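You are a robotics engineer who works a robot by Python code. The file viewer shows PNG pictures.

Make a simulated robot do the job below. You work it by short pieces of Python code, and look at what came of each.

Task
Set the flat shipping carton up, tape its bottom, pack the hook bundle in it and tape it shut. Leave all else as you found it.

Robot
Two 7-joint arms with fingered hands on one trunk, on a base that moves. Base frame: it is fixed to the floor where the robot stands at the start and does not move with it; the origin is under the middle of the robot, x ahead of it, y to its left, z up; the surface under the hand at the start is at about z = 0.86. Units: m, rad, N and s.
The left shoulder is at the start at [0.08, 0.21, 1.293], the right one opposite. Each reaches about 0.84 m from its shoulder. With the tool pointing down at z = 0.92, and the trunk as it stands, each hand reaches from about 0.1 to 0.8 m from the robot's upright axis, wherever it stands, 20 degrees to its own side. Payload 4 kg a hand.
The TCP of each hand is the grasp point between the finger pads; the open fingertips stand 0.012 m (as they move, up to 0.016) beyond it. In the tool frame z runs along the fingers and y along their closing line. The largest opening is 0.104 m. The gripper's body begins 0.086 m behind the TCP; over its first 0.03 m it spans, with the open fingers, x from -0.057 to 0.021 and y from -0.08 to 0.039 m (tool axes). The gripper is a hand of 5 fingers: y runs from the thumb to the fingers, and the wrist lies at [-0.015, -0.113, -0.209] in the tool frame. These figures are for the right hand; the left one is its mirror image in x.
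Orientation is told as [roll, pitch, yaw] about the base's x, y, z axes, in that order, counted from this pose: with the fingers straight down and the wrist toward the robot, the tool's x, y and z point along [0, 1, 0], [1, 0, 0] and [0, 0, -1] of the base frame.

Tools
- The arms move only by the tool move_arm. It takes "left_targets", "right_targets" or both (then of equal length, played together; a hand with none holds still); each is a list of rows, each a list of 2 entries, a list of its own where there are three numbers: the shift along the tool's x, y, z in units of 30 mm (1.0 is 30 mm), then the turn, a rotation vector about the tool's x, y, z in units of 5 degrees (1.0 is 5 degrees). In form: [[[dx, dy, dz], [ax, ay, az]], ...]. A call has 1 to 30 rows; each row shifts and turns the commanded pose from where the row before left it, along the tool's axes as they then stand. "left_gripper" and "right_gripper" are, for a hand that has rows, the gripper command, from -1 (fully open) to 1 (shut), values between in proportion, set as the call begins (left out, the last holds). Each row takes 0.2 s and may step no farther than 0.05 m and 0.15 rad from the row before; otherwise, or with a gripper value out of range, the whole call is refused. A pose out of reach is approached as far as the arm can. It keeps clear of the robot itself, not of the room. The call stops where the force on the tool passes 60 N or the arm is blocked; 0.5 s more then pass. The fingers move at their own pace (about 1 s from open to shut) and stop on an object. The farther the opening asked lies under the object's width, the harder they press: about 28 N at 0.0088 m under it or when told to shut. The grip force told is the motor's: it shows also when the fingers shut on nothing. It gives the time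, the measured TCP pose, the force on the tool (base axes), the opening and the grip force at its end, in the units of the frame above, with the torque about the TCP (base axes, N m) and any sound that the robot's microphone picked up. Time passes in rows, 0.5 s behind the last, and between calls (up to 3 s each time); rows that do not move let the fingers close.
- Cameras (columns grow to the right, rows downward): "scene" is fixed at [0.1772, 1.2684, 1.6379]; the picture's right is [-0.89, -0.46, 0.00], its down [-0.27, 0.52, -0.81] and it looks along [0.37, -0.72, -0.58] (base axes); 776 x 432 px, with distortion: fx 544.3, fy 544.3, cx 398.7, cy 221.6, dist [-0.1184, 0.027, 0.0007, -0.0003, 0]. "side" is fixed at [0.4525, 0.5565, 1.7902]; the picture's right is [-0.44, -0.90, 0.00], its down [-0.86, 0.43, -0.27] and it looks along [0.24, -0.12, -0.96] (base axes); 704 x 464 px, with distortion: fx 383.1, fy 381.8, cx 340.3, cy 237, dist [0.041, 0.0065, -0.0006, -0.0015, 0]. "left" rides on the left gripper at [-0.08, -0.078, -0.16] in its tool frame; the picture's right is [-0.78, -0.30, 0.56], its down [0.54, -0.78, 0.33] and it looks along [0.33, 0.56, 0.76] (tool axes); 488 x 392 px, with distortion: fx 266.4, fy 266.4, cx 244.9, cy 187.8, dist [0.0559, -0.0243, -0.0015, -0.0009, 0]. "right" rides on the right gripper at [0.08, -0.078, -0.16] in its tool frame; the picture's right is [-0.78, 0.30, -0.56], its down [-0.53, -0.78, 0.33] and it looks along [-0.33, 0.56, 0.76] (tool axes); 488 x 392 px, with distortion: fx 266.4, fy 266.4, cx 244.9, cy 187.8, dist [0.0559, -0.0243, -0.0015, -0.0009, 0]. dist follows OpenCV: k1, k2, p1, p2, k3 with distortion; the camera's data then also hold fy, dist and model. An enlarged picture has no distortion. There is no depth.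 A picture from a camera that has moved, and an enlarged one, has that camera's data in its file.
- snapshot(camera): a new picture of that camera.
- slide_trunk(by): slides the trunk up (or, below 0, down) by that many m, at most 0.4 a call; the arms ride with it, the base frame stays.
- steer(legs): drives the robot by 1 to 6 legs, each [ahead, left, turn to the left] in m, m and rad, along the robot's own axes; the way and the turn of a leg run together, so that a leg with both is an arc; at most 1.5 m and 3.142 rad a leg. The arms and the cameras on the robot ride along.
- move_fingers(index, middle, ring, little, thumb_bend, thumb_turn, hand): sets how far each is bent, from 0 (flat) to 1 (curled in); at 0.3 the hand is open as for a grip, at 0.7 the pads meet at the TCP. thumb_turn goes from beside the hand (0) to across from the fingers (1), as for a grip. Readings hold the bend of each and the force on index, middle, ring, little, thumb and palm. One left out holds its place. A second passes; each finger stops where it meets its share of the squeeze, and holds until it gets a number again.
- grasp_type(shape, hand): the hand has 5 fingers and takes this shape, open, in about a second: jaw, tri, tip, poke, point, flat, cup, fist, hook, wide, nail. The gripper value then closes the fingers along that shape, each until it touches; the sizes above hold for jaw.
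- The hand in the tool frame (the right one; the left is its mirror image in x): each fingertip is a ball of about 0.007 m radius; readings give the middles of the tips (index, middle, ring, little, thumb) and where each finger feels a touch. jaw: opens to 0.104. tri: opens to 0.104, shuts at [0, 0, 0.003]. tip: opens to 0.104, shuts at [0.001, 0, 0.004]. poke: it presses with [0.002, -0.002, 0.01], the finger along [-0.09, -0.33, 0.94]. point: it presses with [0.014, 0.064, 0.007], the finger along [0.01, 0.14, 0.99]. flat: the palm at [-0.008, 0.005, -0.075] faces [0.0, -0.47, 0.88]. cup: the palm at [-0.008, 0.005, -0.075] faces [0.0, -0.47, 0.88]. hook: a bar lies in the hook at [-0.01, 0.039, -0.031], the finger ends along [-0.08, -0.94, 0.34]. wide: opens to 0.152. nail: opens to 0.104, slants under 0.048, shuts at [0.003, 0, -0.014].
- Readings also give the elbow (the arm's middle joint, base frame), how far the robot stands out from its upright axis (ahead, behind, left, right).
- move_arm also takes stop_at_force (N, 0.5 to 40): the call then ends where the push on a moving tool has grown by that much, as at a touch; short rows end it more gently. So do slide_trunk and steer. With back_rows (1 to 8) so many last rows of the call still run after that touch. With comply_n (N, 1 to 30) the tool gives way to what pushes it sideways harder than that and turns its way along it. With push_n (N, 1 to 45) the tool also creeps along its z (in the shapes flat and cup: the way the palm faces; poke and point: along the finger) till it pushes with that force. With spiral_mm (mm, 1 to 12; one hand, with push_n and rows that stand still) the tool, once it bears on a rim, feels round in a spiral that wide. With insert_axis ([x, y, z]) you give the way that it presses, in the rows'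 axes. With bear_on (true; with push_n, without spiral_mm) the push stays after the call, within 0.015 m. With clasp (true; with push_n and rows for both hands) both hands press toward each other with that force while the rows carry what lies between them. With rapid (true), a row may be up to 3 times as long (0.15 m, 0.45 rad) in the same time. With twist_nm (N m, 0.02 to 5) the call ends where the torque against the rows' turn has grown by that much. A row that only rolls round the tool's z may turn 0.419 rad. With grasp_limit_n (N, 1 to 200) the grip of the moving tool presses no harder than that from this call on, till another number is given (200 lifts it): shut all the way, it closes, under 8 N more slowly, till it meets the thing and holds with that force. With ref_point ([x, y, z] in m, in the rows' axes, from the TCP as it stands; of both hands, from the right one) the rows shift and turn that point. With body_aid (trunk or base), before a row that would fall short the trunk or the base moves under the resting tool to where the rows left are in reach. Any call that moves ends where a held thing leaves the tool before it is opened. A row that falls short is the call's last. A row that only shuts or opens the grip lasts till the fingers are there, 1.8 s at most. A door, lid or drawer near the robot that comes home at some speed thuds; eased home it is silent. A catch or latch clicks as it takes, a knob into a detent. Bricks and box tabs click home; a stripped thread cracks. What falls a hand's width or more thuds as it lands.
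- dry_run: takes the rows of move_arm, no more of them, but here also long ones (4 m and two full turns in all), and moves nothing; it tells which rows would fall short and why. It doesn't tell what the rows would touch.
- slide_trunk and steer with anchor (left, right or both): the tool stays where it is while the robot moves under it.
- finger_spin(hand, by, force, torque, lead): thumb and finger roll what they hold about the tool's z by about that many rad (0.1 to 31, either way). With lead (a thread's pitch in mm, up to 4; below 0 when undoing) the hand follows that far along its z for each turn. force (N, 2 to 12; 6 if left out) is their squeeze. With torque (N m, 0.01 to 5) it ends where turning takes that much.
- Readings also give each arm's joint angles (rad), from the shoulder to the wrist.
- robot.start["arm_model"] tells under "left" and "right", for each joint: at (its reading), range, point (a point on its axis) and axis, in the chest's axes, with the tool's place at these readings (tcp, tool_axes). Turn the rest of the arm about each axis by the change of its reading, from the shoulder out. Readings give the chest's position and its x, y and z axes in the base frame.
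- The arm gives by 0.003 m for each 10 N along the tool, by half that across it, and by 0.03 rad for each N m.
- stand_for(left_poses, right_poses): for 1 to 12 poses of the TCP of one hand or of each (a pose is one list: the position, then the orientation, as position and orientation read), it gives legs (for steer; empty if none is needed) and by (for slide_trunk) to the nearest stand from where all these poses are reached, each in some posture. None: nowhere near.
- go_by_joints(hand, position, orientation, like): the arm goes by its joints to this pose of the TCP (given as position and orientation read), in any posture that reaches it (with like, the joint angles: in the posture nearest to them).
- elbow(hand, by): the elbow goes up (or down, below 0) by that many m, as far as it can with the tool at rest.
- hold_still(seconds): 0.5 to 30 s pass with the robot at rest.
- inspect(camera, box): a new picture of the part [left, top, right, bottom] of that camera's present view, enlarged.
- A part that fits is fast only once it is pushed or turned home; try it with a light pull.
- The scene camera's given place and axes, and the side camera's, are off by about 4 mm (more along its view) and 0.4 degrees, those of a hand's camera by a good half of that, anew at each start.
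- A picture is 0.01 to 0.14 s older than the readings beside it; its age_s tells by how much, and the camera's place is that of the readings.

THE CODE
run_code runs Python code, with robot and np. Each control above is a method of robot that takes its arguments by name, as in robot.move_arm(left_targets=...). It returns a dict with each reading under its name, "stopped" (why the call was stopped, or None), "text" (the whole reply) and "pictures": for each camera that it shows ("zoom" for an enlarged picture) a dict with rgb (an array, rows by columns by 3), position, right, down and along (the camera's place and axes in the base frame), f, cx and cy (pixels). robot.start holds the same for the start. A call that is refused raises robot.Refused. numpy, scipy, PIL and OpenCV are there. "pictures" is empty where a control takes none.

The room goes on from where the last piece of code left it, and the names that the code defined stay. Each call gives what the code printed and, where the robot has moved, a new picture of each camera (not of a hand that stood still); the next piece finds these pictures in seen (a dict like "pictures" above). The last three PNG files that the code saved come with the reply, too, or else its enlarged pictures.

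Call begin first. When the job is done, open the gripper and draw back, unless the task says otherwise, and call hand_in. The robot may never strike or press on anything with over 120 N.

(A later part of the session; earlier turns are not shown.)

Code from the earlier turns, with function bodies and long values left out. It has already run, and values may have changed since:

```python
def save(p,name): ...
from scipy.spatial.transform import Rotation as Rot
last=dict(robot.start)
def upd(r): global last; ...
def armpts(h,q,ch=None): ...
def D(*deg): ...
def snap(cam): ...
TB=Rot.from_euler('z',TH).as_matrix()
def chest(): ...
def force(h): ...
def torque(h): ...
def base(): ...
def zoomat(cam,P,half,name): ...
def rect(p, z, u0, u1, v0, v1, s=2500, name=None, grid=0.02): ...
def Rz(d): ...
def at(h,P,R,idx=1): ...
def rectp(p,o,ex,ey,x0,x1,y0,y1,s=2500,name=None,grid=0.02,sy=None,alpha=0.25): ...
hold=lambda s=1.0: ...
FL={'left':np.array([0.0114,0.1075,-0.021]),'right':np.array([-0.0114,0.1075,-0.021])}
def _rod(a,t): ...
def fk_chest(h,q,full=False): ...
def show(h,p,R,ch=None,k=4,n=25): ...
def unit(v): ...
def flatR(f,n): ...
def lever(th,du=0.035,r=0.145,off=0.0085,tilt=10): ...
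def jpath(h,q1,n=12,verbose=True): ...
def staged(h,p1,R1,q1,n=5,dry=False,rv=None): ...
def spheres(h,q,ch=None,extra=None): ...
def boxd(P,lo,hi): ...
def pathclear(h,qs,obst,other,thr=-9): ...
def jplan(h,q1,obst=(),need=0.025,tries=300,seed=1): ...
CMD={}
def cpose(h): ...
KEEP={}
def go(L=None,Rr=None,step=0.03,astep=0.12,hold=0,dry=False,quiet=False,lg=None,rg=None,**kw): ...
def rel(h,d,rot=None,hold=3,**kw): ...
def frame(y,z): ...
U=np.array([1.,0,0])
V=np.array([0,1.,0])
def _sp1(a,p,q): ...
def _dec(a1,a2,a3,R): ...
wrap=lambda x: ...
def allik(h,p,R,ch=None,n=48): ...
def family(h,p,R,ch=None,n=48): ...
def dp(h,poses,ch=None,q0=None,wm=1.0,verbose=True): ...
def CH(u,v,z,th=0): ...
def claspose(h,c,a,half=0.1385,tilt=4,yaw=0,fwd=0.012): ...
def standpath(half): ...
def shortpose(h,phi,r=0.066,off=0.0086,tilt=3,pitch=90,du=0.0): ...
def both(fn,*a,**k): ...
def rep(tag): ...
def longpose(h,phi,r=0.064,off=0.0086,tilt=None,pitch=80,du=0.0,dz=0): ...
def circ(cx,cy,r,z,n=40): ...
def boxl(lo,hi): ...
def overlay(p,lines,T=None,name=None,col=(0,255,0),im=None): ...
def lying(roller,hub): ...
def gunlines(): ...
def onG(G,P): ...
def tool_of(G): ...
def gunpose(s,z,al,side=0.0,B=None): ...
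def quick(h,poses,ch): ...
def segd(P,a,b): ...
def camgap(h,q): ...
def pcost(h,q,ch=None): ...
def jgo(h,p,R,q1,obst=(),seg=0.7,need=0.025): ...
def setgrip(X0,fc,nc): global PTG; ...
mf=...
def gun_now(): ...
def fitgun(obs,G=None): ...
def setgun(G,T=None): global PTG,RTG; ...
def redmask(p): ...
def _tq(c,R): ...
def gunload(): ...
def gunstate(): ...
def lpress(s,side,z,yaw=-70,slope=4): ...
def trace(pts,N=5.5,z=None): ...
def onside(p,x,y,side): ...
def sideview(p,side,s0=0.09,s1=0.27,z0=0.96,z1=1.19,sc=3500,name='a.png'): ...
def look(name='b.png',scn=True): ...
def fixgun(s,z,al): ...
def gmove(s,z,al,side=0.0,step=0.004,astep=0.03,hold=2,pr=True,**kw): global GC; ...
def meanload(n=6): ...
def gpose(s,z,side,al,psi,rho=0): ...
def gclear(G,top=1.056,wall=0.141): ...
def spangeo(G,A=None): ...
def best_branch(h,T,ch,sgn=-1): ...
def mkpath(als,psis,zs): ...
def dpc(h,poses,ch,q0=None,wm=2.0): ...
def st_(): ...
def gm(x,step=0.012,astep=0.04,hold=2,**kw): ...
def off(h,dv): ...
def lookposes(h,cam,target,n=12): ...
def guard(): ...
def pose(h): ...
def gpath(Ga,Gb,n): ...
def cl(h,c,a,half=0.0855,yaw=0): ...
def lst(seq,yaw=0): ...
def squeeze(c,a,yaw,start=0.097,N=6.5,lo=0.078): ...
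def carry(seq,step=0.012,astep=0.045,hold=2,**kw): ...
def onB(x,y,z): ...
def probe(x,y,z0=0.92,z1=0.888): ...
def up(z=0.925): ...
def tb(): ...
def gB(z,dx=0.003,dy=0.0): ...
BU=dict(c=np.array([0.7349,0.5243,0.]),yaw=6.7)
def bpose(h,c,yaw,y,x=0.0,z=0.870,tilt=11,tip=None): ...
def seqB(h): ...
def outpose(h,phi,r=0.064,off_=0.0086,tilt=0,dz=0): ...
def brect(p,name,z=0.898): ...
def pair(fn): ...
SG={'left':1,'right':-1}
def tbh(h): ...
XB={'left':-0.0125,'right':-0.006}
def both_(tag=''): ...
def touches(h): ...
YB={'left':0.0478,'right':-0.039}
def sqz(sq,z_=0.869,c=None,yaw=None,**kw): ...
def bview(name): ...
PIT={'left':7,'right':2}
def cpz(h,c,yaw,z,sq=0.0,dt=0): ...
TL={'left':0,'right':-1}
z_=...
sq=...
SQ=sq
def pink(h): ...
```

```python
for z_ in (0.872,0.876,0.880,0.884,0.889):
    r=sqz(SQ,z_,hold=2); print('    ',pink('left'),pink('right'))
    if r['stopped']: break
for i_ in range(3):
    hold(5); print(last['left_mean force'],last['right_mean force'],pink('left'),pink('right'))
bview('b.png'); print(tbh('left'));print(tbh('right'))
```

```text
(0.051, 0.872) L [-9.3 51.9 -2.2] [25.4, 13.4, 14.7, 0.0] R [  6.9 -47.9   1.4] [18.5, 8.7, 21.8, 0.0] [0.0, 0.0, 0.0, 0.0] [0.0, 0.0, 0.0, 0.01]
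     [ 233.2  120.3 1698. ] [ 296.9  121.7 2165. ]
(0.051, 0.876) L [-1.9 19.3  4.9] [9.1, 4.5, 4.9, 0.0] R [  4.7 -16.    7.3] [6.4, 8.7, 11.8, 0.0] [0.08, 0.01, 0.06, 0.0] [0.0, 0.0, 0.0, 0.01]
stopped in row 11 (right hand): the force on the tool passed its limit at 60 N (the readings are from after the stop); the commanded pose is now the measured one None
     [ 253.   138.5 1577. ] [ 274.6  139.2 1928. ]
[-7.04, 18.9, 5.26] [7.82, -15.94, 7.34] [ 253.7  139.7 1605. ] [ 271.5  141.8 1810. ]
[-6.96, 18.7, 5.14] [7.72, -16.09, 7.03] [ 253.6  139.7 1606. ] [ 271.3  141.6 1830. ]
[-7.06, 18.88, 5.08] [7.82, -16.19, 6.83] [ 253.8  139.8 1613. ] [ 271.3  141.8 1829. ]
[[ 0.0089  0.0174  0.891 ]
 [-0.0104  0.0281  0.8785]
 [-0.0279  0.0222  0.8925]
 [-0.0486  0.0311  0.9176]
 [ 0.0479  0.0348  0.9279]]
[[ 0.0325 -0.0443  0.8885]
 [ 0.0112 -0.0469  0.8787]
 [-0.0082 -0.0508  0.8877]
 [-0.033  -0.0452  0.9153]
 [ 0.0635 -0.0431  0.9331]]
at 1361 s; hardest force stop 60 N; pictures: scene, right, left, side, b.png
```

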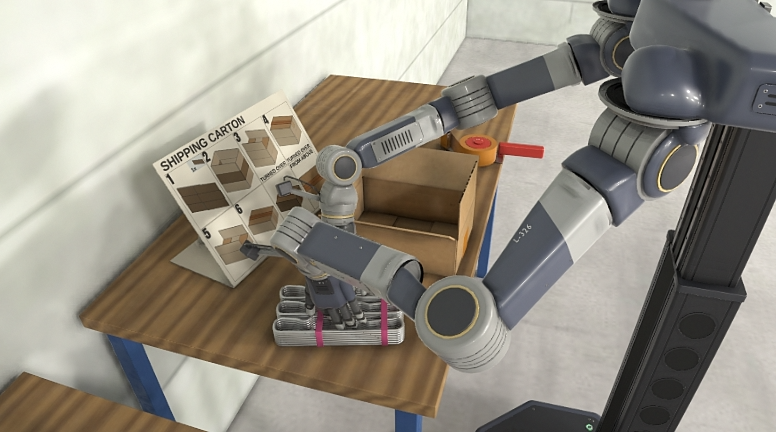

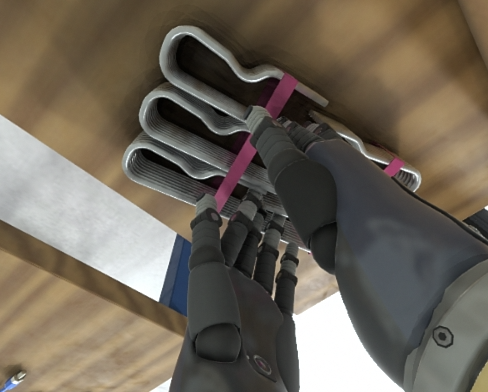

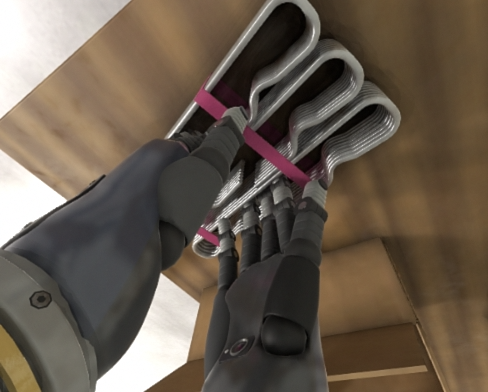

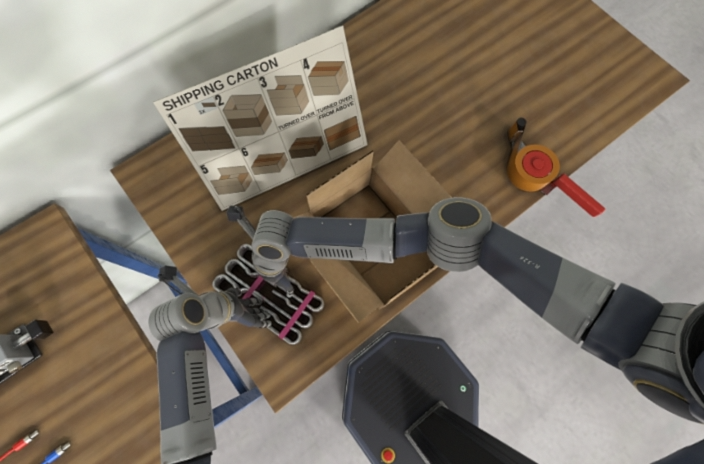

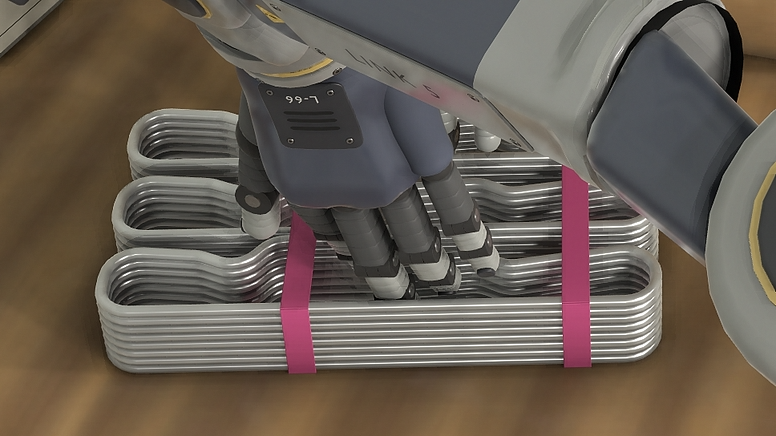

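```python
def cpose(h):
    if h in CMD and np.linalg.norm(CMD[h][0]-pose(h)[0])<(0.06 if KEEP.get(h) else 0.03) and (np.linalg.norm(force(h))>2.0 or KEEP.get(h)): return CMD[h]
    return pose(h)
def yield_(hs=('left','right'),k=0.0005,n=4,tol=2.5,mx=0.006):
    for i in range(n):
        dv={h:np.clip(force(h)*k,-mx,mx) for h in hs}
        a={('L' if h=='left' else 'Rr'):off(h,dv[h]) for h in hs}
        import io,contextlib
        with contextlib.redirect_stdout(io.StringIO()): go(**a,step=0.003,hold=2,quiet=True)
        both_()
        if max(np.linalg.norm(force(h)) for h in hs)<tol: break
CMD.clear(); CMD['left']=pose('left'); CMD['right']=pose('right')
mf('left',index=0.03,middle=0,ring=0); mf('right',index=0,middle=0,ring=0); both_()
yield_(n=7)
print(tbh('left'));print(tbh('right'))
```

```text
[0.05, 0.0, 0.02, 0.0, 0.7, 0.0] [7.6, 7.7, 1.0, 0.0, 0.0, 0.0] [-6.5 15.   0.1] [ 1.19  0.47 -0.03] None
[0.0, 0.0, 0.0, 0.01, 0.32, 0.0] [2.4, 19.7, 9.5, 0.1, 0.1, 0.0] [  8.3 -15.3   1.7] [-1.51 -0.53  0.76] None
 L [-1.5 12.5 -0.3] [4.6, 7.7, 0.0, 0.0] R [  8.3 -15.3   1.7] [2.4, 19.7, 9.5, 0.1] [0.03, 0.0, 0.0, 0.0] [0.0, 0.0, 0.0, 0.01]
 L [-1.   7.6 -0.6] [2.0, 3.7, 1.9, 0.0] R [  4.3 -10.2   2.1] [1.1, 25.8, 9.2, 0.0] [0.03, 0.0, 0.01, 0.0] [0.0, 0.0, 0.0, 0.01]
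 L [-2.3  5.3  0.8] [0.4, 9.3, 2.9, 0.1] R [ 1.6 -4.2  1.2] [0.4, 28.8, 9.3, 0.0] [0.04, 0.0, 0.02, 0.0] [0.0, 0.0, 0.0, 0.01]
 L [-1.8  1.6  1.9] [0.1, 8.8, 6.0, 0.1] R [ 5.2 -3.   1.2] [1.2, 19.9, 10.0, 0.1] [0.04, 0.0, 0.0, 0.0] [0.0, 0.01, 0.0, 0.01]
 L [-0.8  6.8 -1.7] [2.1, 4.5, 0.8, 0.0] R [-3.5 -8.5  0.5] [3.1, 0.1, 6.5, 0.1] [0.05, 0.0, 0.01, 0.0] [0.0, 0.0, 0.0, 0.01]
 L [-0.3  0.3  2.6] [0.0, 13.9, 5.2, 0.0] R [-0.3 -2.2  1.7] [2.1, 4.6, 2.9, 0.1] [0.04, 0.0, 0.0, 0.0] [0.03, 0.0, 0.0, 0.01]
 L [-0.4  1.2  0.6] [0.0, 0.8, 0.0, 0.0] R [1.8 1.2 0.2] [0.9, 3.5, 0.1, 0.0] [0.04, 0.0, 0.01, 0.0] [0.0, 0.0, 0.0, 0.01]
[[ 0.0037  0.0242  0.8852]
 [-0.0121  0.0327  0.8734]
 [-0.0311  0.0288  0.8874]
 [-0.0539  0.0325  0.9142]
 [ 0.0425  0.0372  0.9245]]
[[ 0.0338 -0.0439  0.8865]
 [ 0.0155 -0.0509  0.8759]
 [-0.0108 -0.0505  0.8835]
 [-0.0327 -0.0488  0.9122]
 [ 0.0637 -0.0481  0.9303]]
at 1372 s; pictures: scene, right, left, side
```

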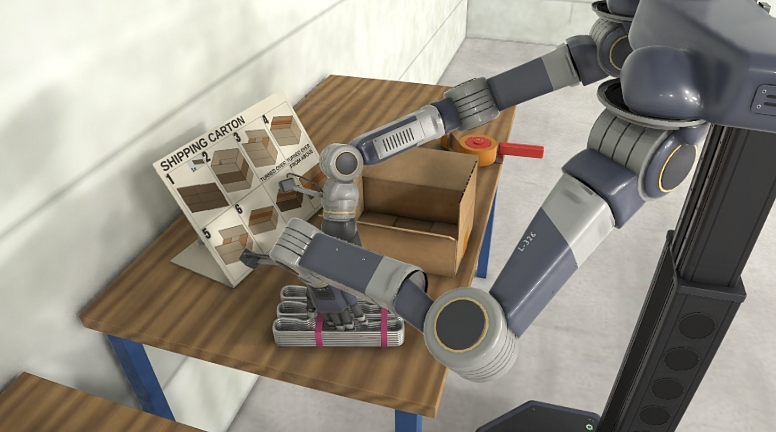

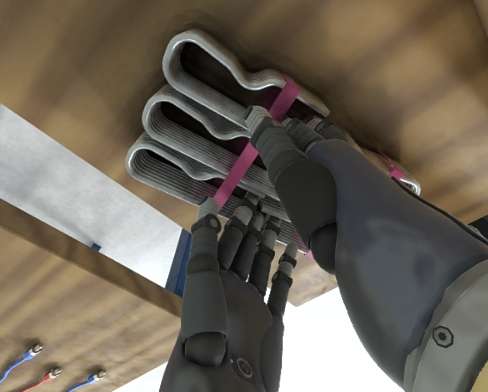

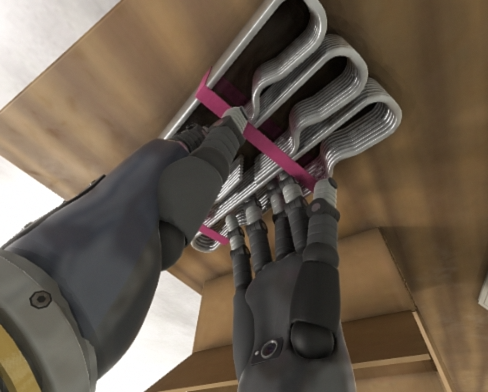

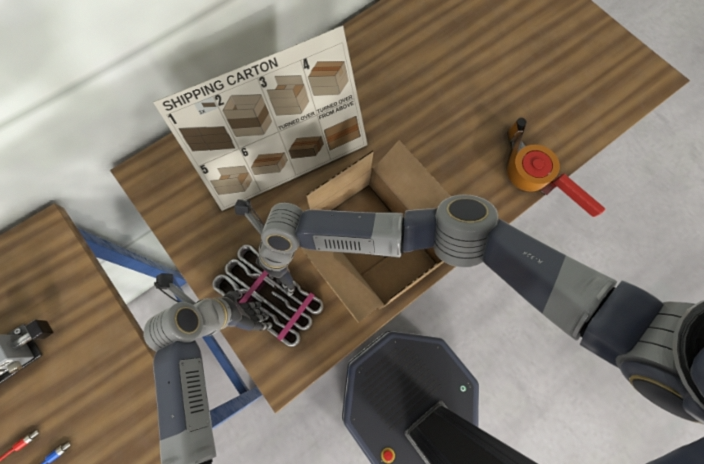

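```python
r=go(L=off('left',[0.002,0,0.04]),Rr=off('right',[0,0,0.04]),step=0.003,stop_at_force=9); print(r['stopped'])
if not r['stopped']:
    r=go(L=off('left',[0,0.01,0.17]),Rr=off('right',[0,0.0,0.19]),step=0.02,quiet=True)
    r=go(L=off('left',[-0.03,0.12,0.0]),Rr=off('right',[-0.05,-0.42,0.02]),step=0.03,quiet=True)
    pu=zoomat('side',np.array([0.73,0.51,0.89]),65,'a.png')
    rect(pu,0.898,0.58,0.88,0.39,0.63,2600,'b.png',0.05)
KEEP['left']=KEEP['right']=False
```

```text
L p [0.7499 0.5019 1.0032] o [ 18.2  67.  114.2] F [-0.7  0.4 -0.2] T [-0.01 -0.03  0.01] w 0.0393 g 0.0 ff [0.0, 0.0, 0.0, 0.1, 0.0, 0.0]
R p [0.7567 0.5436 1.0013] o [ -3.8  63.3 -86.3] F [-0.8  0.1  0. ] T [ 0.    0.02 -0.03] w 0.0391 g 0.1 ff [0.1, 0.1, 0.0, 0.0, 0.0, 0.1]
stops so far 8, the hardest at 60 N
  !! off left 0.0102 0.069
  !! off right 0.0105 0.077
None
  !! off left 0.0033 0.067
  !! off right 0.0079 0.077
  !! off left 0.0095 0.067
  !! off right 0.0382 0.079
at 1382 s; pictures: scene, right, left, side, a.png, b.png
```

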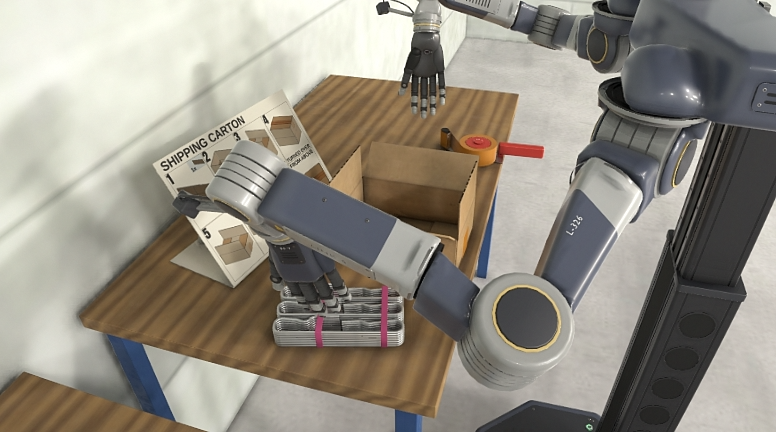

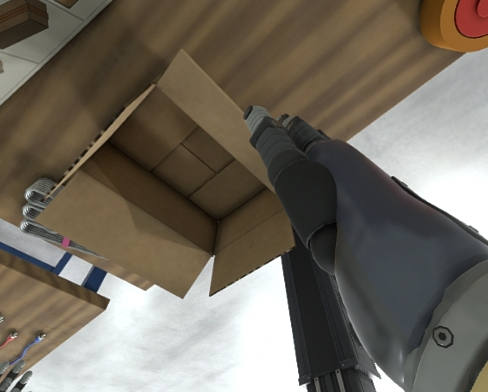

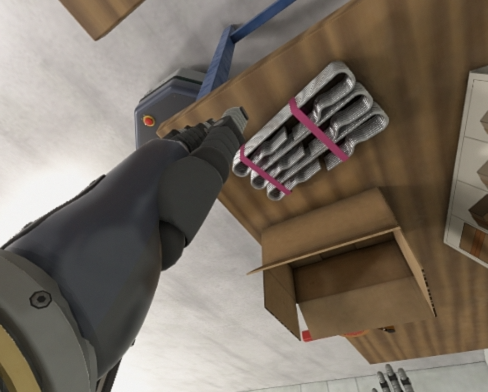

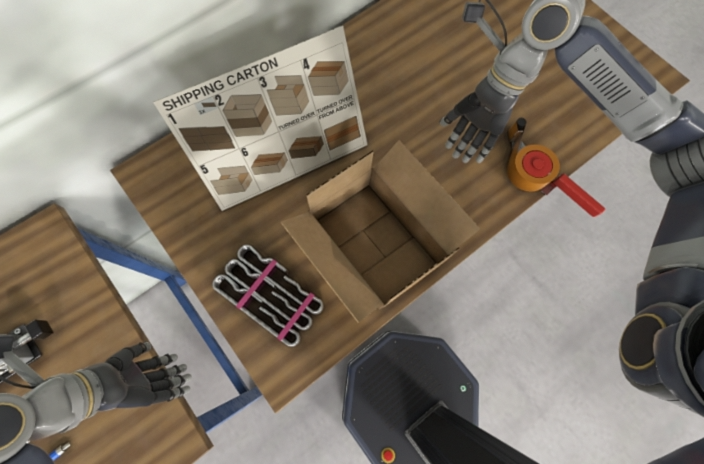

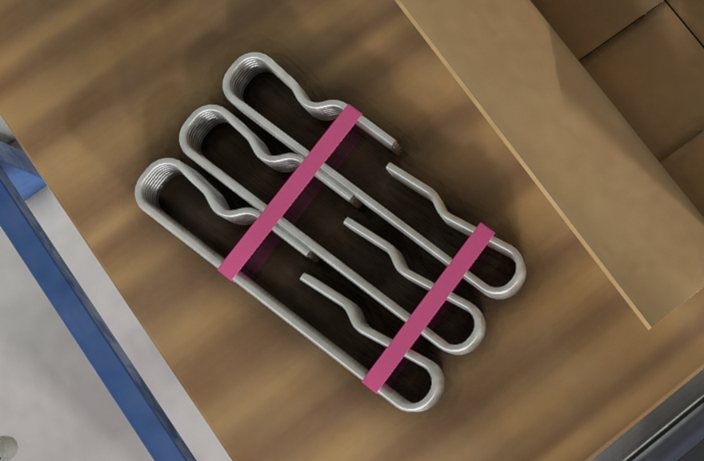

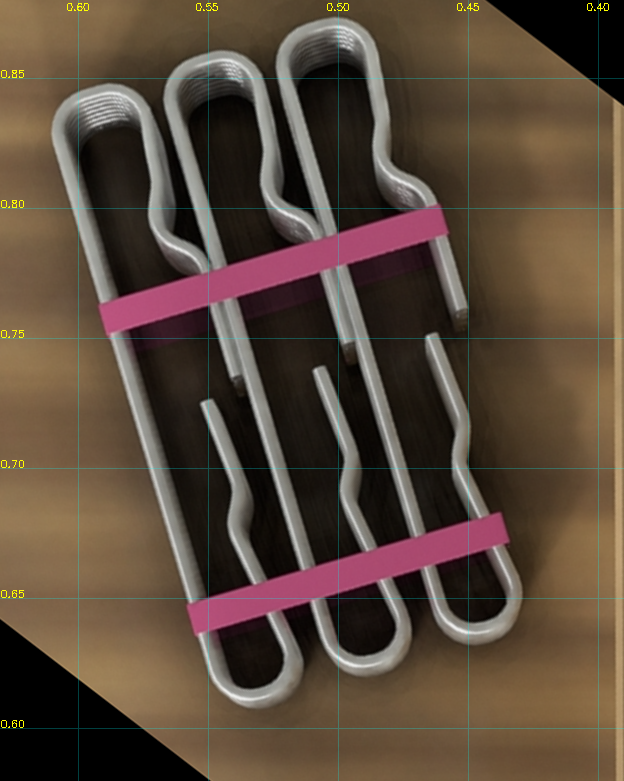

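```python
BU=dict(c=np.array([0.7413,0.5144,0.]),yaw=16.6); CMD.clear()
CART=[((0.54,0.08,0.85),(0.84,0.40,1.07)),((0.39,-0.29,0.85),(0.73,-0.13,0.93)),((0.58,0.42,0.85),(0.88,0.62,0.92))]
T_=(onB(0.036,0,1.06),D(0,0,BU['yaw']))
q_=np.array(last['left_joint angles']); fam=sorted([q for q in allik('left',*T_)],key=lambda q:pcost('left',q)+0.1*((q-q_)**2).sum()); print(q_,[q.round(2) for q in fam[:3]])
T2=(onB(0.036,0,0.89),D(0,0,BU['yaw'])); print([q.round(2) for q in family('left',*T2)[:3]])
for sh in ('tip','nail'):
    r=upd(robot.grasp_type(shape=sh,hand='left')); print(sh,last['left_fingertips'],last['left_bend'])
    for g_ in (0.45,1.0):
        r=go(L=off('left',[0,0,0]),lg=g_,hold=5,quiet=True); print('  ',g_,last['left_fingertips'],last['left_bend'],last['left_gripper_width'])
```

```text
[ 1.089  1.33  -1.199  1.288  1.791 -1.784  1.979] [array([ 0.66,  1.2 , -1.49,  1.66,  0.59, -1.47,  1.25]), array([ 0.64,  1.1 , -1.39,  1.66,  0.51, -1.52,  1.17]), array([ 0.66,  1.3 , -1.58,  1.66,  0.67, -1.41,  1.33])]
[array([ 0.58,  0.53, -1.17,  1.36, -0.02, -1.17,  0.94]), array([ 0.5 ,  0.46, -1.  ,  1.36, -0.09, -1.16,  0.85]), array([ 0.63,  0.61, -1.31,  1.36,  0.05, -1.16,  1.03])]
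tip [[0.0005, 0.059, 0.0016], [0.009, -0.0034, -0.0421], [0.024, -0.007, -0.0495], [0.0377, -0.0077, -0.0561], [-0.0081, -0.053, 0.004]] [0.3, 0.9, 0.92, 0.92, 0.32, 0.91]
   0.45 [[0.0005, 0.0216, 0.0042], [0.0089, -0.0038, -0.0473], [0.0239, -0.0071, -0.0545], [0.0369, -0.0079, -0.063], [-0.0001, -0.0226, 0.0031]] [0.58, 0.93, 0.95, 0.96, 0.59, 1.0] 0.0274
   1.0 [[-0.004, -0.0114, -0.0019], [0.009, -0.0012, -0.0552], [0.0252, -0.0051, -0.0649], [0.0367, -0.0061, -0.0696], [0.0057, 0.0067, -0.0026]] [0.75, 0.99, 1.0, 1.0, 0.76, 1.0] 0.0001
nail [[-0.0002, 0.0568, 0.0033], [0.0092, -0.0029, -0.0488], [0.0253, -0.0068, -0.0583], [0.037, -0.0085, -0.0633], [0.0013, -0.0555, 0.0032]] [0.32, 0.94, 0.97, 0.97, 0.31, 0.98]
   0.45 [[-0.0015, 0.0222, -0.0142], [0.0095, -0.0042, -0.0474], [0.0256, -0.0071, -0.055], [0.0361, -0.008, -0.0616], [-0.0022, -0.0221, -0.0158]] [0.71, 0.93, 0.95, 0.96, 0.5, 1.0] 0.0285
   1.0 [[-0.0038, 0.0028, -0.0139], [0.0093, -0.004, -0.0573], [0.0244, -0.0064, -0.0643], [0.0359, -0.0059, -0.0692], [-0.0014, -0.0057, -0.015]] [0.77, 0.99, 1.0, 1.0, 0.51, 1.0] 0.0
at 1395 s; pictures: scene, left, side
```

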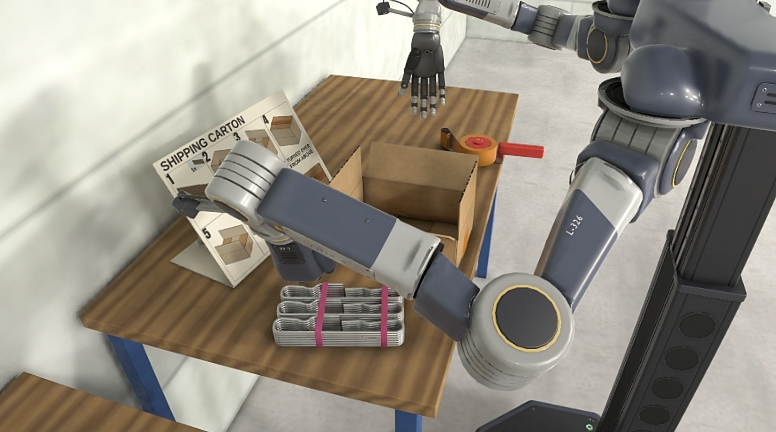

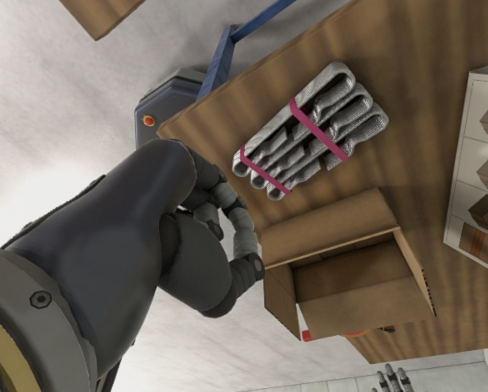

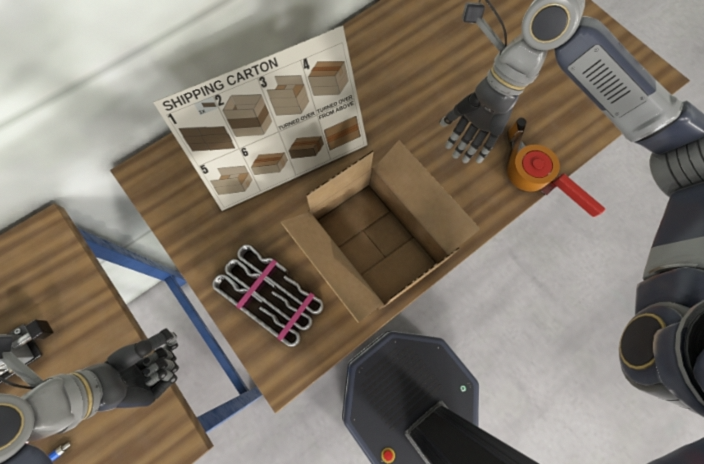

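```python
r=upd(robot.grasp_type(shape='tip',hand='left'))
for i_ in range(3):
    if jgo('left',*T_,fam[0],CART): break
    if np.linalg.norm(pose('left')[0]-T_[0])<0.01: break
CMD.clear(); Rt=D(0,0,BU['yaw'])
r=go(L=(onB(0.036,0.006,0.93),Rt),step=0.02,lg=0.55,hold=3); print(tbh('left'))
r=go(L=(onB(0.036,0.006,0.880),Rt),step=0.002,stop_at_force=3); print(tbh('left'),touches('left'))
z0=robot.inspect(camera='left',box=[140,100,360,276]); save(z0['pictures']['zoom'],'b.png')
bview('a.png');
```

```text
L p [0.776  0.5225 1.0599] o [-0.2  0.3 16.6] F [-0.6  0.6 -0.4] T [0.   0.   0.01] w 0.1018 g 0.1 ff [0.0, 0.0, 0.1, 0.1, 0.0, 0.0]
  q [0.653, 1.148, -1.433, 1.67, 0.555, -1.51, 1.211] elbow [0.51 0.76 1.21]
L p [0.7745 0.5337 0.93  ] o [-0.1 -0.1 16.4] F [-0.9  0.4 -0.2] T [-0.02  0.    0.05] w 0.0215 g 0.0 ff [0.1, 0.0, 0.0, 0.0, 0.0, 0.0]
stops so far 8, the hardest at 60 N
[[0.0544 0.0085 0.9268]
 [0.0326 0.0177 0.9781]
 [0.03   0.0344 0.9848]
 [0.0291 0.0454 0.9922]
 [0.0171 0.0095 0.9265]]
L p [0.7738 0.5313 0.8809] o [ 0.  -0.2 17.1] F [0.1 1.1 0.2] T [-0.02 -0.02  0.  ] w 0.0262 g 0.1 ff [1.5, 0.0, 0.0, 0.0, 0.0, 0.1]
stops so far 8, the hardest at 60 N
[[0.0547 0.0066 0.8781]
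 [0.0311 0.0155 0.929 ]
 [0.0283 0.0322 0.9357]
 [0.0273 0.0432 0.9432]
 [0.0158 0.0072 0.8773]] [[0.0667, 0.0034, 0.9031], None, None, None, None]
at 1407 s; pictures: scene, left, side, b.png, a.png
```

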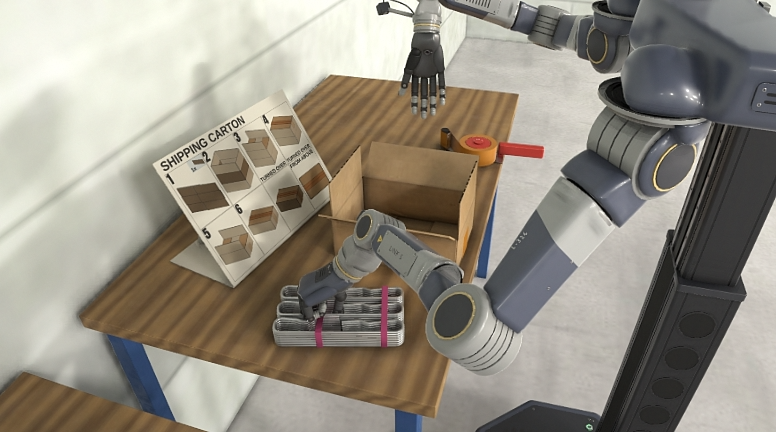

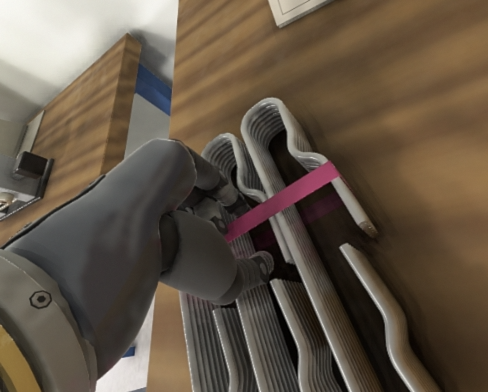

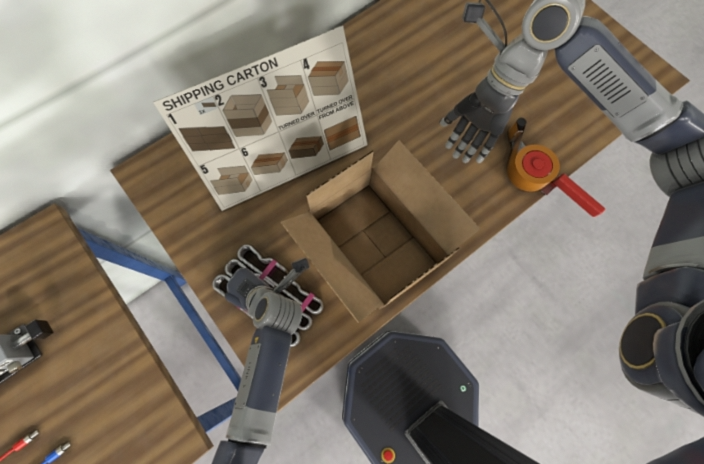

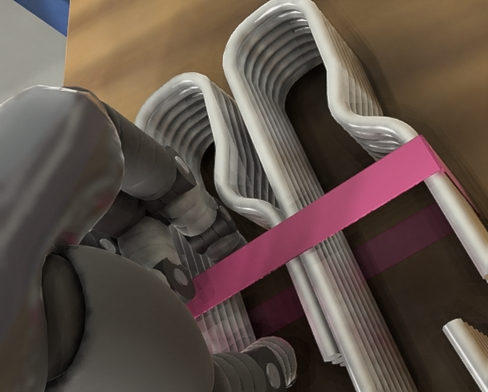

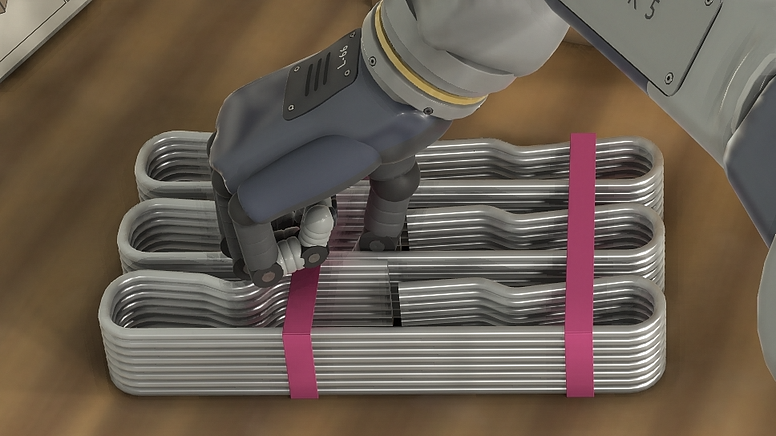

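```python
KEEP['left']=True
def one(h='left'): print(force(h).round(1),last[h+'_finger forces'],last[h+'_bend'],'tips',tbh(h)[[0,4]].tolist())
r=go(L=off('left',[0,0,0]),lg=1,hold=6,quiet=True); one()
for i_ in range(5):
    r=go(L=off('left',[0,0,0.007]),step=0.002,hold=2,quiet=True); one()
    if r['stopped']: print(r['stopped']); break
print(touches('left')); hold(5); one(); print(last['left_mean force'])
z0=robot.inspect(camera='left',box=[140,100,360,276]); save(z0['pictures']['zoom'],'b.png')
bview('a.png');
```

```text
[1.6 0.4 0.2] [5.1, 0.0, 0.1, 0.1, 2.1, 0.0] [0.7, 1.0, 1.0, 1.0, 0.71, 1.0] tips [[0.0391, 0.0026, 0.8778], [0.0323, 0.0058, 0.8806]]
[ 3.4  0.5 -8.4] [10.4, 0.0, 0.0, 0.1, 0.3, 0.1] [0.69, 1.0, 1.0, 1.0, 0.71, 1.0] tips [[0.0402, 0.005, 0.8786], [0.0317, 0.0069, 0.8813]]
[ -0.4  -1.5 -16.7] [13.2, 0.0, 0.0, 0.1, 29.9, 0.1] [0.7, 1.0, 1.0, 1.0, 0.71, 1.0] tips [[0.0412, 0.0045, 0.8851], [0.0312, 0.0074, 0.8877]]
[  0.8  -0.1 -14.8] [15.0, 0.0, 0.1, 0.0, 28.9, 0.0] [0.7, 1.0, 1.0, 1.0, 0.71, 1.0] tips [[0.039, 0.0022, 0.8975], [0.0303, 0.0058, 0.9008]]
[  0.4   0.4 -15.8] [14.5, 0.0, 0.0, 0.0, 29.9, 0.1] [0.7, 1.0, 1.0, 1.0, 0.71, 1.0] tips [[0.038, 0.005, 0.9037], [0.0293, 0.0086, 0.907]]
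[ -1.   -0.4 -16.2] [14.5, 0.1, 0.0, 0.0, 30.6, 0.0] [0.7, 1.0, 1.0, 1.0, 0.71, 1.0] tips [[0.0398, 0.0043, 0.911], [0.0317, 0.0075, 0.913]]
[[0.0428, 0.0034, 0.9297], None, None, None, [0.0322, 0.0066, 0.9205]]
[ -1.1  -0.6 -16. ] [14.6, 0.0, 0.0, 0.1, 30.7, 0.1] [0.7, 1.0, 1.0, 1.0, 0.71, 1.0] tips [[0.0398, 0.0042, 0.9109], [0.0318, 0.0073, 0.9129]]
[-0.53, -0.49, -15.89]
at 1423 s; pictures: scene, left, side, b.png, a.png
```

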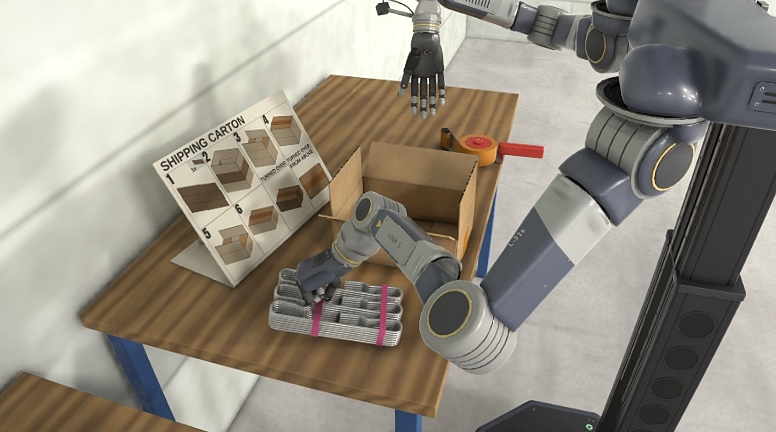

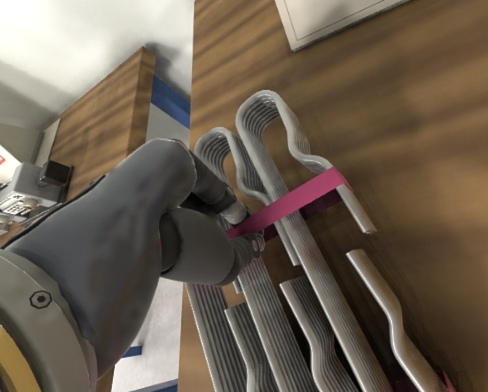

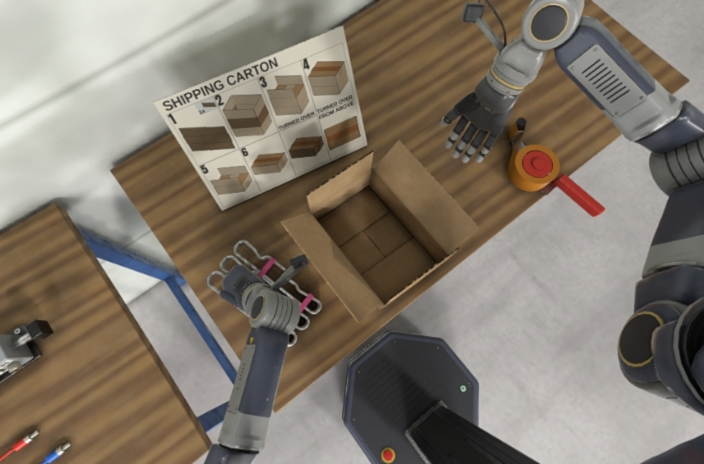

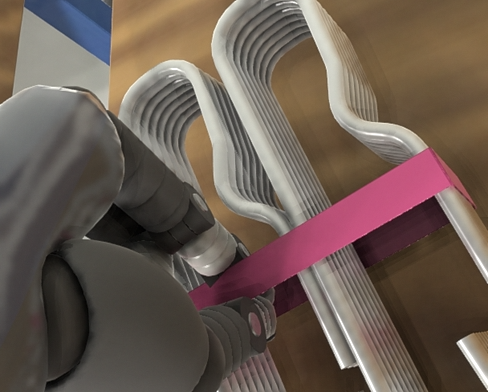

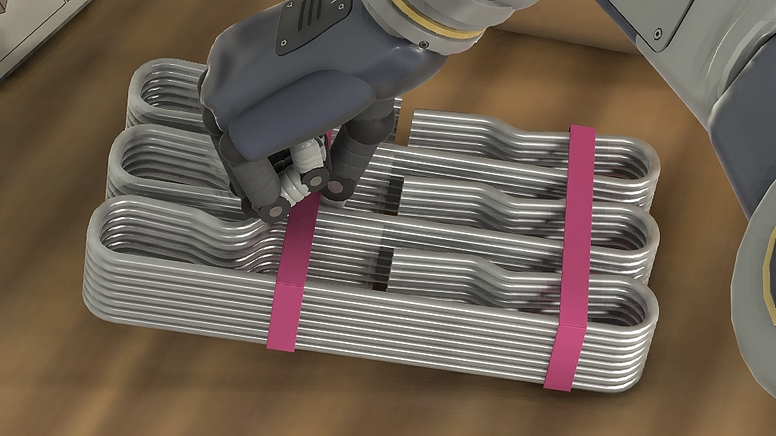

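```python
p_,R_=CMD['left']; Np=onB(-0.122,0.003,0)
def swing(a,sh=0.0):
    Q=Rz(a); return (Np+Q@(p_-Np)+Rz(BU['yaw']+a)@U*sh,Q@R_)
SW=[swing(a_) for a_ in np.linspace(0,73.4,9)[1:]]+[swing(73.4,-0.09)]
print(Np,[s_[0].round(3) for s_ in SW[::4]])
c_,Q_=dpc('left',[CMD['left']]+SW,chest(),np.array(last['left_joint angles'])); print(c_,Q_.round(2) if Q_ is not None else None, last['left_joint angles'])
if Q_ is not None: print([armpts('left',q)[3].round(2) for q in Q_[::3]])
go(L=SW,dry=True,step=0.04,astep=0.14);
```

```text
[0.6235 0.4824 0.    ] [array([0.765, 0.554, 0.915]), array([0.694, 0.624, 0.915]), array([0.621, 0.55 , 0.915])]
7.671493093141461 [[ 0.69  0.91 -1.67  1.45  0.29 -1.18  1.3 ]
 [ 0.73  0.92 -1.7   1.47  0.27 -1.27  1.44]
 [ 0.76  0.92 -1.72  1.5   0.27 -1.37  1.58]
 [ 0.79  0.92 -1.75  1.52  0.27 -1.47  1.72]
 [ 0.79  1.01 -1.85  1.55  0.38 -1.54  1.94]
 [ 0.77  1.1  -1.94  1.58  0.51 -1.59  2.16]
 [ 0.75  1.19 -2.03  1.61  0.66 -1.62  2.39]
 [ 0.76  1.18 -2.04  1.64  0.73 -1.69  2.54]
 [ 0.76  1.18 -2.05  1.66  0.81 -1.75  2.7 ]
 [ 0.46  1.12 -1.95  1.56  0.91 -1.84  2.85]] [0.702, 0.897, -1.66, 1.464, 0.269, -1.204, 1.302]
[array([0.47, 0.74, 1.16]), array([0.46, 0.76, 1.16]), array([0.5 , 0.78, 1.24]), array([0.54, 0.71, 1.22])]
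['every row is in reach']
at 1423 s; pictures: scene, side
```

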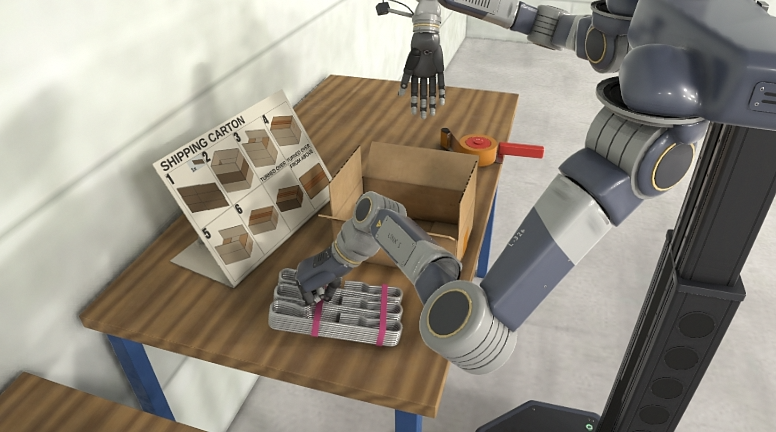

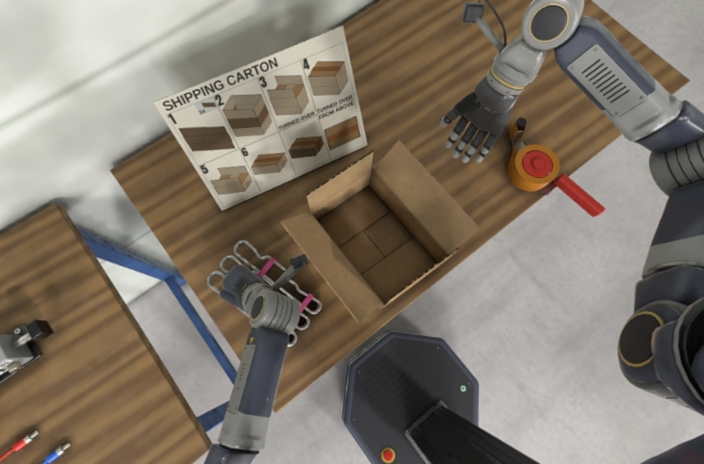

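```python
import inspect as _insp
print(base(), pose('left'), pose('right'))
print([ (np.round(p,3)) for p,R in SW])
```

```text
(np.float64(0.2242886441084772), np.float64(0.3681304851869523), np.float64(0.0010324652726464434)) (array([0.7736, 0.5305, 0.9153]), array([[-0.2927,  0.9562,  0.0052],
       [ 0.9562,  0.2927,  0.0037],
       [ 0.002 ,  0.006 , -1.    ]])) (array([0.7068, 0.1094, 1.1763]), array([[ 0.9917,  0.0286, -0.1257],
       [ 0.1251, -0.4482,  0.8851],
       [-0.031 , -0.8935, -0.4481]]))
[array([0.765, 0.554, 0.915]), array([0.751, 0.575, 0.915]), array([0.735, 0.595, 0.915]), array([0.716, 0.611, 0.915]), array([0.694, 0.624, 0.915]), array([0.67 , 0.633, 0.915]), array([0.646, 0.639, 0.915]), array([0.621, 0.64 , 0.915]), array([0.621, 0.55 , 0.915])]
at 1423 s; pictures: none, as the robot has not moved
```

```python
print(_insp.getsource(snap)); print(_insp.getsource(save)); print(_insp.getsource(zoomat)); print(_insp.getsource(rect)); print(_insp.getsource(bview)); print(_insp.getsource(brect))
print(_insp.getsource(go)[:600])
for c in ['scene','side']:
    snap(c)
```

```text
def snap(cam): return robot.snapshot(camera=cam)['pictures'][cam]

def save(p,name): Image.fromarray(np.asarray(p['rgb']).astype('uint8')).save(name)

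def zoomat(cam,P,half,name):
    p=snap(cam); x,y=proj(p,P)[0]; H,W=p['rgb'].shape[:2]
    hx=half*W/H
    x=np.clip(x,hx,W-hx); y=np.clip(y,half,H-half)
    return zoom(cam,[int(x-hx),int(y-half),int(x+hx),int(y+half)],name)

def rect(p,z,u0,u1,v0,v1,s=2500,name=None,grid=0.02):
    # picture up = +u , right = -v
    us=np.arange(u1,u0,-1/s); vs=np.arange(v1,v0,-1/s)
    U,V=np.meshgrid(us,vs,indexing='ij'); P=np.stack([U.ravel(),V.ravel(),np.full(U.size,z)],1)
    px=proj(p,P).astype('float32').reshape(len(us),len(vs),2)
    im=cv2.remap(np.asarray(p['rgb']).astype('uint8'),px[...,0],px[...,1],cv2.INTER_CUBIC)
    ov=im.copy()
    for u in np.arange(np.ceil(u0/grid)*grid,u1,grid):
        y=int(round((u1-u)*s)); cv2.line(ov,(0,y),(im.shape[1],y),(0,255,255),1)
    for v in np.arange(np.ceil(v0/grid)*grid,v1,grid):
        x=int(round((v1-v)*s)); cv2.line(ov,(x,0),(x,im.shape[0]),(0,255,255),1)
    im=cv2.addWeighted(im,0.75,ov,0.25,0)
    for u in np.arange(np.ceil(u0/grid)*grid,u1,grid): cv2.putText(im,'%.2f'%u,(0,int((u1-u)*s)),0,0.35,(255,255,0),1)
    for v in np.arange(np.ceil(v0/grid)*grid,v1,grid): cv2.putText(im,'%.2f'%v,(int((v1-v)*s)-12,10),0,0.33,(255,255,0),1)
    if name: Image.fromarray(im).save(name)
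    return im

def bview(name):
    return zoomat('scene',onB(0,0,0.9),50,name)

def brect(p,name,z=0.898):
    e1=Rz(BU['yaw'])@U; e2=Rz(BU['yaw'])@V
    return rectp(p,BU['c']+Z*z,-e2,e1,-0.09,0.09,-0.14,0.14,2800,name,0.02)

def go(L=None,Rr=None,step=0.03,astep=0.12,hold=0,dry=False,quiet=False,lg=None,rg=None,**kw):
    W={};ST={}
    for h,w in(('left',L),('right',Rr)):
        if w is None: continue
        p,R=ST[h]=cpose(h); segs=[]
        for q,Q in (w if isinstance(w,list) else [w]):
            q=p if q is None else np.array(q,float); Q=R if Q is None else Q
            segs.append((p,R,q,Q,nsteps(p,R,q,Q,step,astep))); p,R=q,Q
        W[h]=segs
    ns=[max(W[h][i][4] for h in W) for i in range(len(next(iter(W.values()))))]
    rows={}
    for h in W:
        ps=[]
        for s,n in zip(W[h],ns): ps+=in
at 1423 s; pictures: none, as the robot has not moved
```

```python
for c in ['scene','side']:
    save(snap(c),c+'_now.png')
print(force('left'), last['left_finger forces'])
```

```text
[ -1.1384  -0.5866 -16.    ] [14.6, 0.0, 0.0, 0.1, 30.7, 0.1]
at 1423 s; pictures: scene_now.png, side_now.png
```

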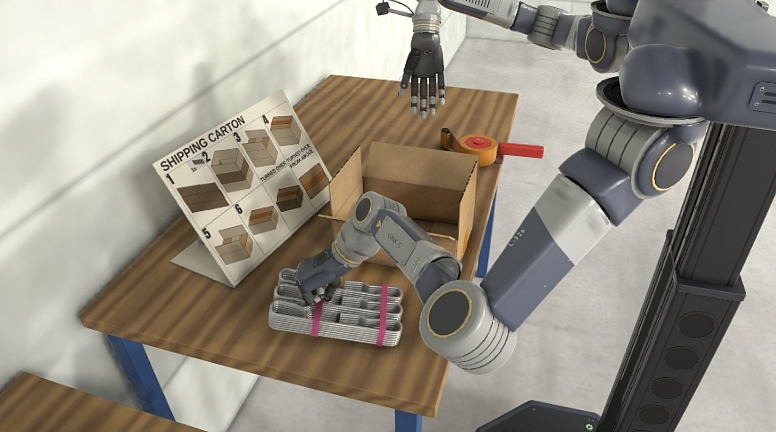

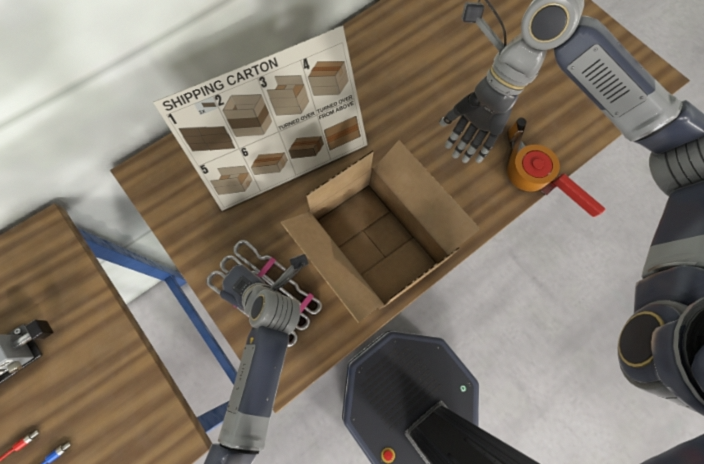

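```python
r=go(L=SW[:4],step=0.008,astep=0.04,hold=2)
print(force('left'), last['left_finger forces'], last['left_joint angles'], TB.T@np.array(last['left_elbow']))
```

```text
L p [0.7129 0.6103 0.915 ] o [-0.1 -0.1 53.3] F [ -0.8  -0.5 -14.3] T [-0.01  0.05  0.06] w 0.0001 g 28.0 ff [16.6, 0.0, 0.1, 0.0, 30.3, 0.1]
stops so far 8, the hardest at 60 N
[ -0.8245  -0.5478 -14.3   ] [16.6, 0.0, 0.1, 0.0, 30.3, 0.1] [0.852, 0.764, -1.632, 1.576, 0.119, -1.614, 1.698] [0.4213 0.7494 1.1255]
at 1427 s; pictures: scene, left, side
```

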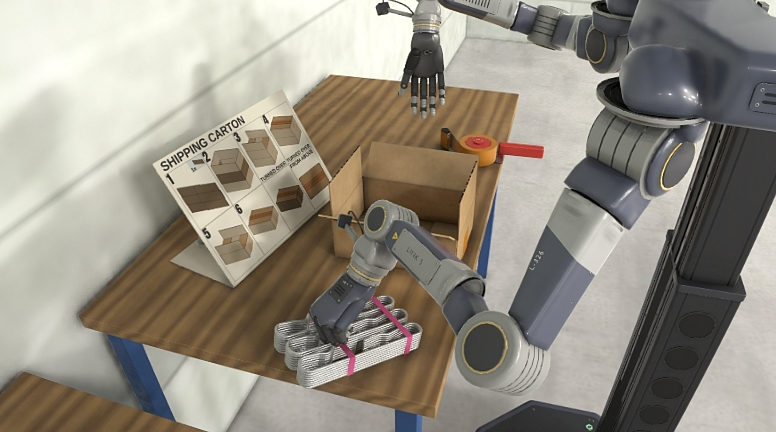

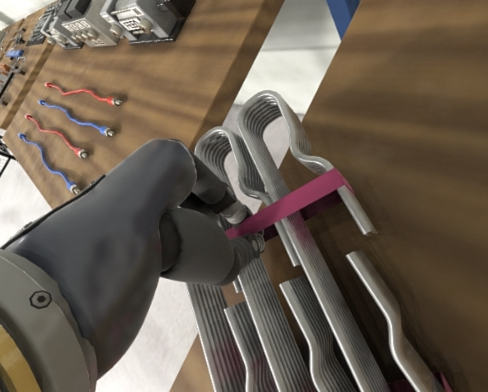

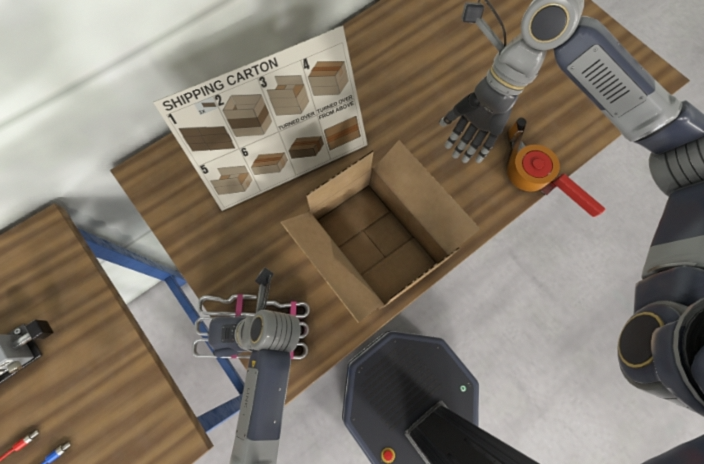

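```python
sw2=[(SW[4][0]+np.array([0,-0.015,0]),SW[4][1]),(SW[5][0]+np.array([0,-0.035,0]),SW[5][1]),(SW[6][0]+np.array([0,-0.055,0]),SW[6][1]),(SW[7][0]+np.array([0,-0.075,0]),SW[7][1]),SW[8]]
go(L=sw2,dry=True,step=0.03)
r=go(L=sw2,step=0.008,astep=0.04,hold=2)
print(force('left'), last['left_finger forces'], last['left_joint angles'], TB.T@np.array(last['left_elbow']))
```

```text
['every row is in reach']
L p [0.6196 0.5487 0.9155] o [-0.3 -0.3 90.1] F [  0.8   1.9 -14.7] T [-0.04  0.02 -0.04] w 0.0001 g 28.1 ff [19.9, 0.0, 0.1, 0.0, 31.1, 0.0]
stops so far 8, the hardest at 60 N
[  0.7874   1.8815 -14.7   ] [19.9, 0.0, 0.1, 0.0, 31.1, 0.0] [0.532, 0.902, -1.763, 1.576, 0.62, -2.018, 2.697] [0.4943 0.7161 1.1573]
at 1432 s; pictures: scene, left, side
```

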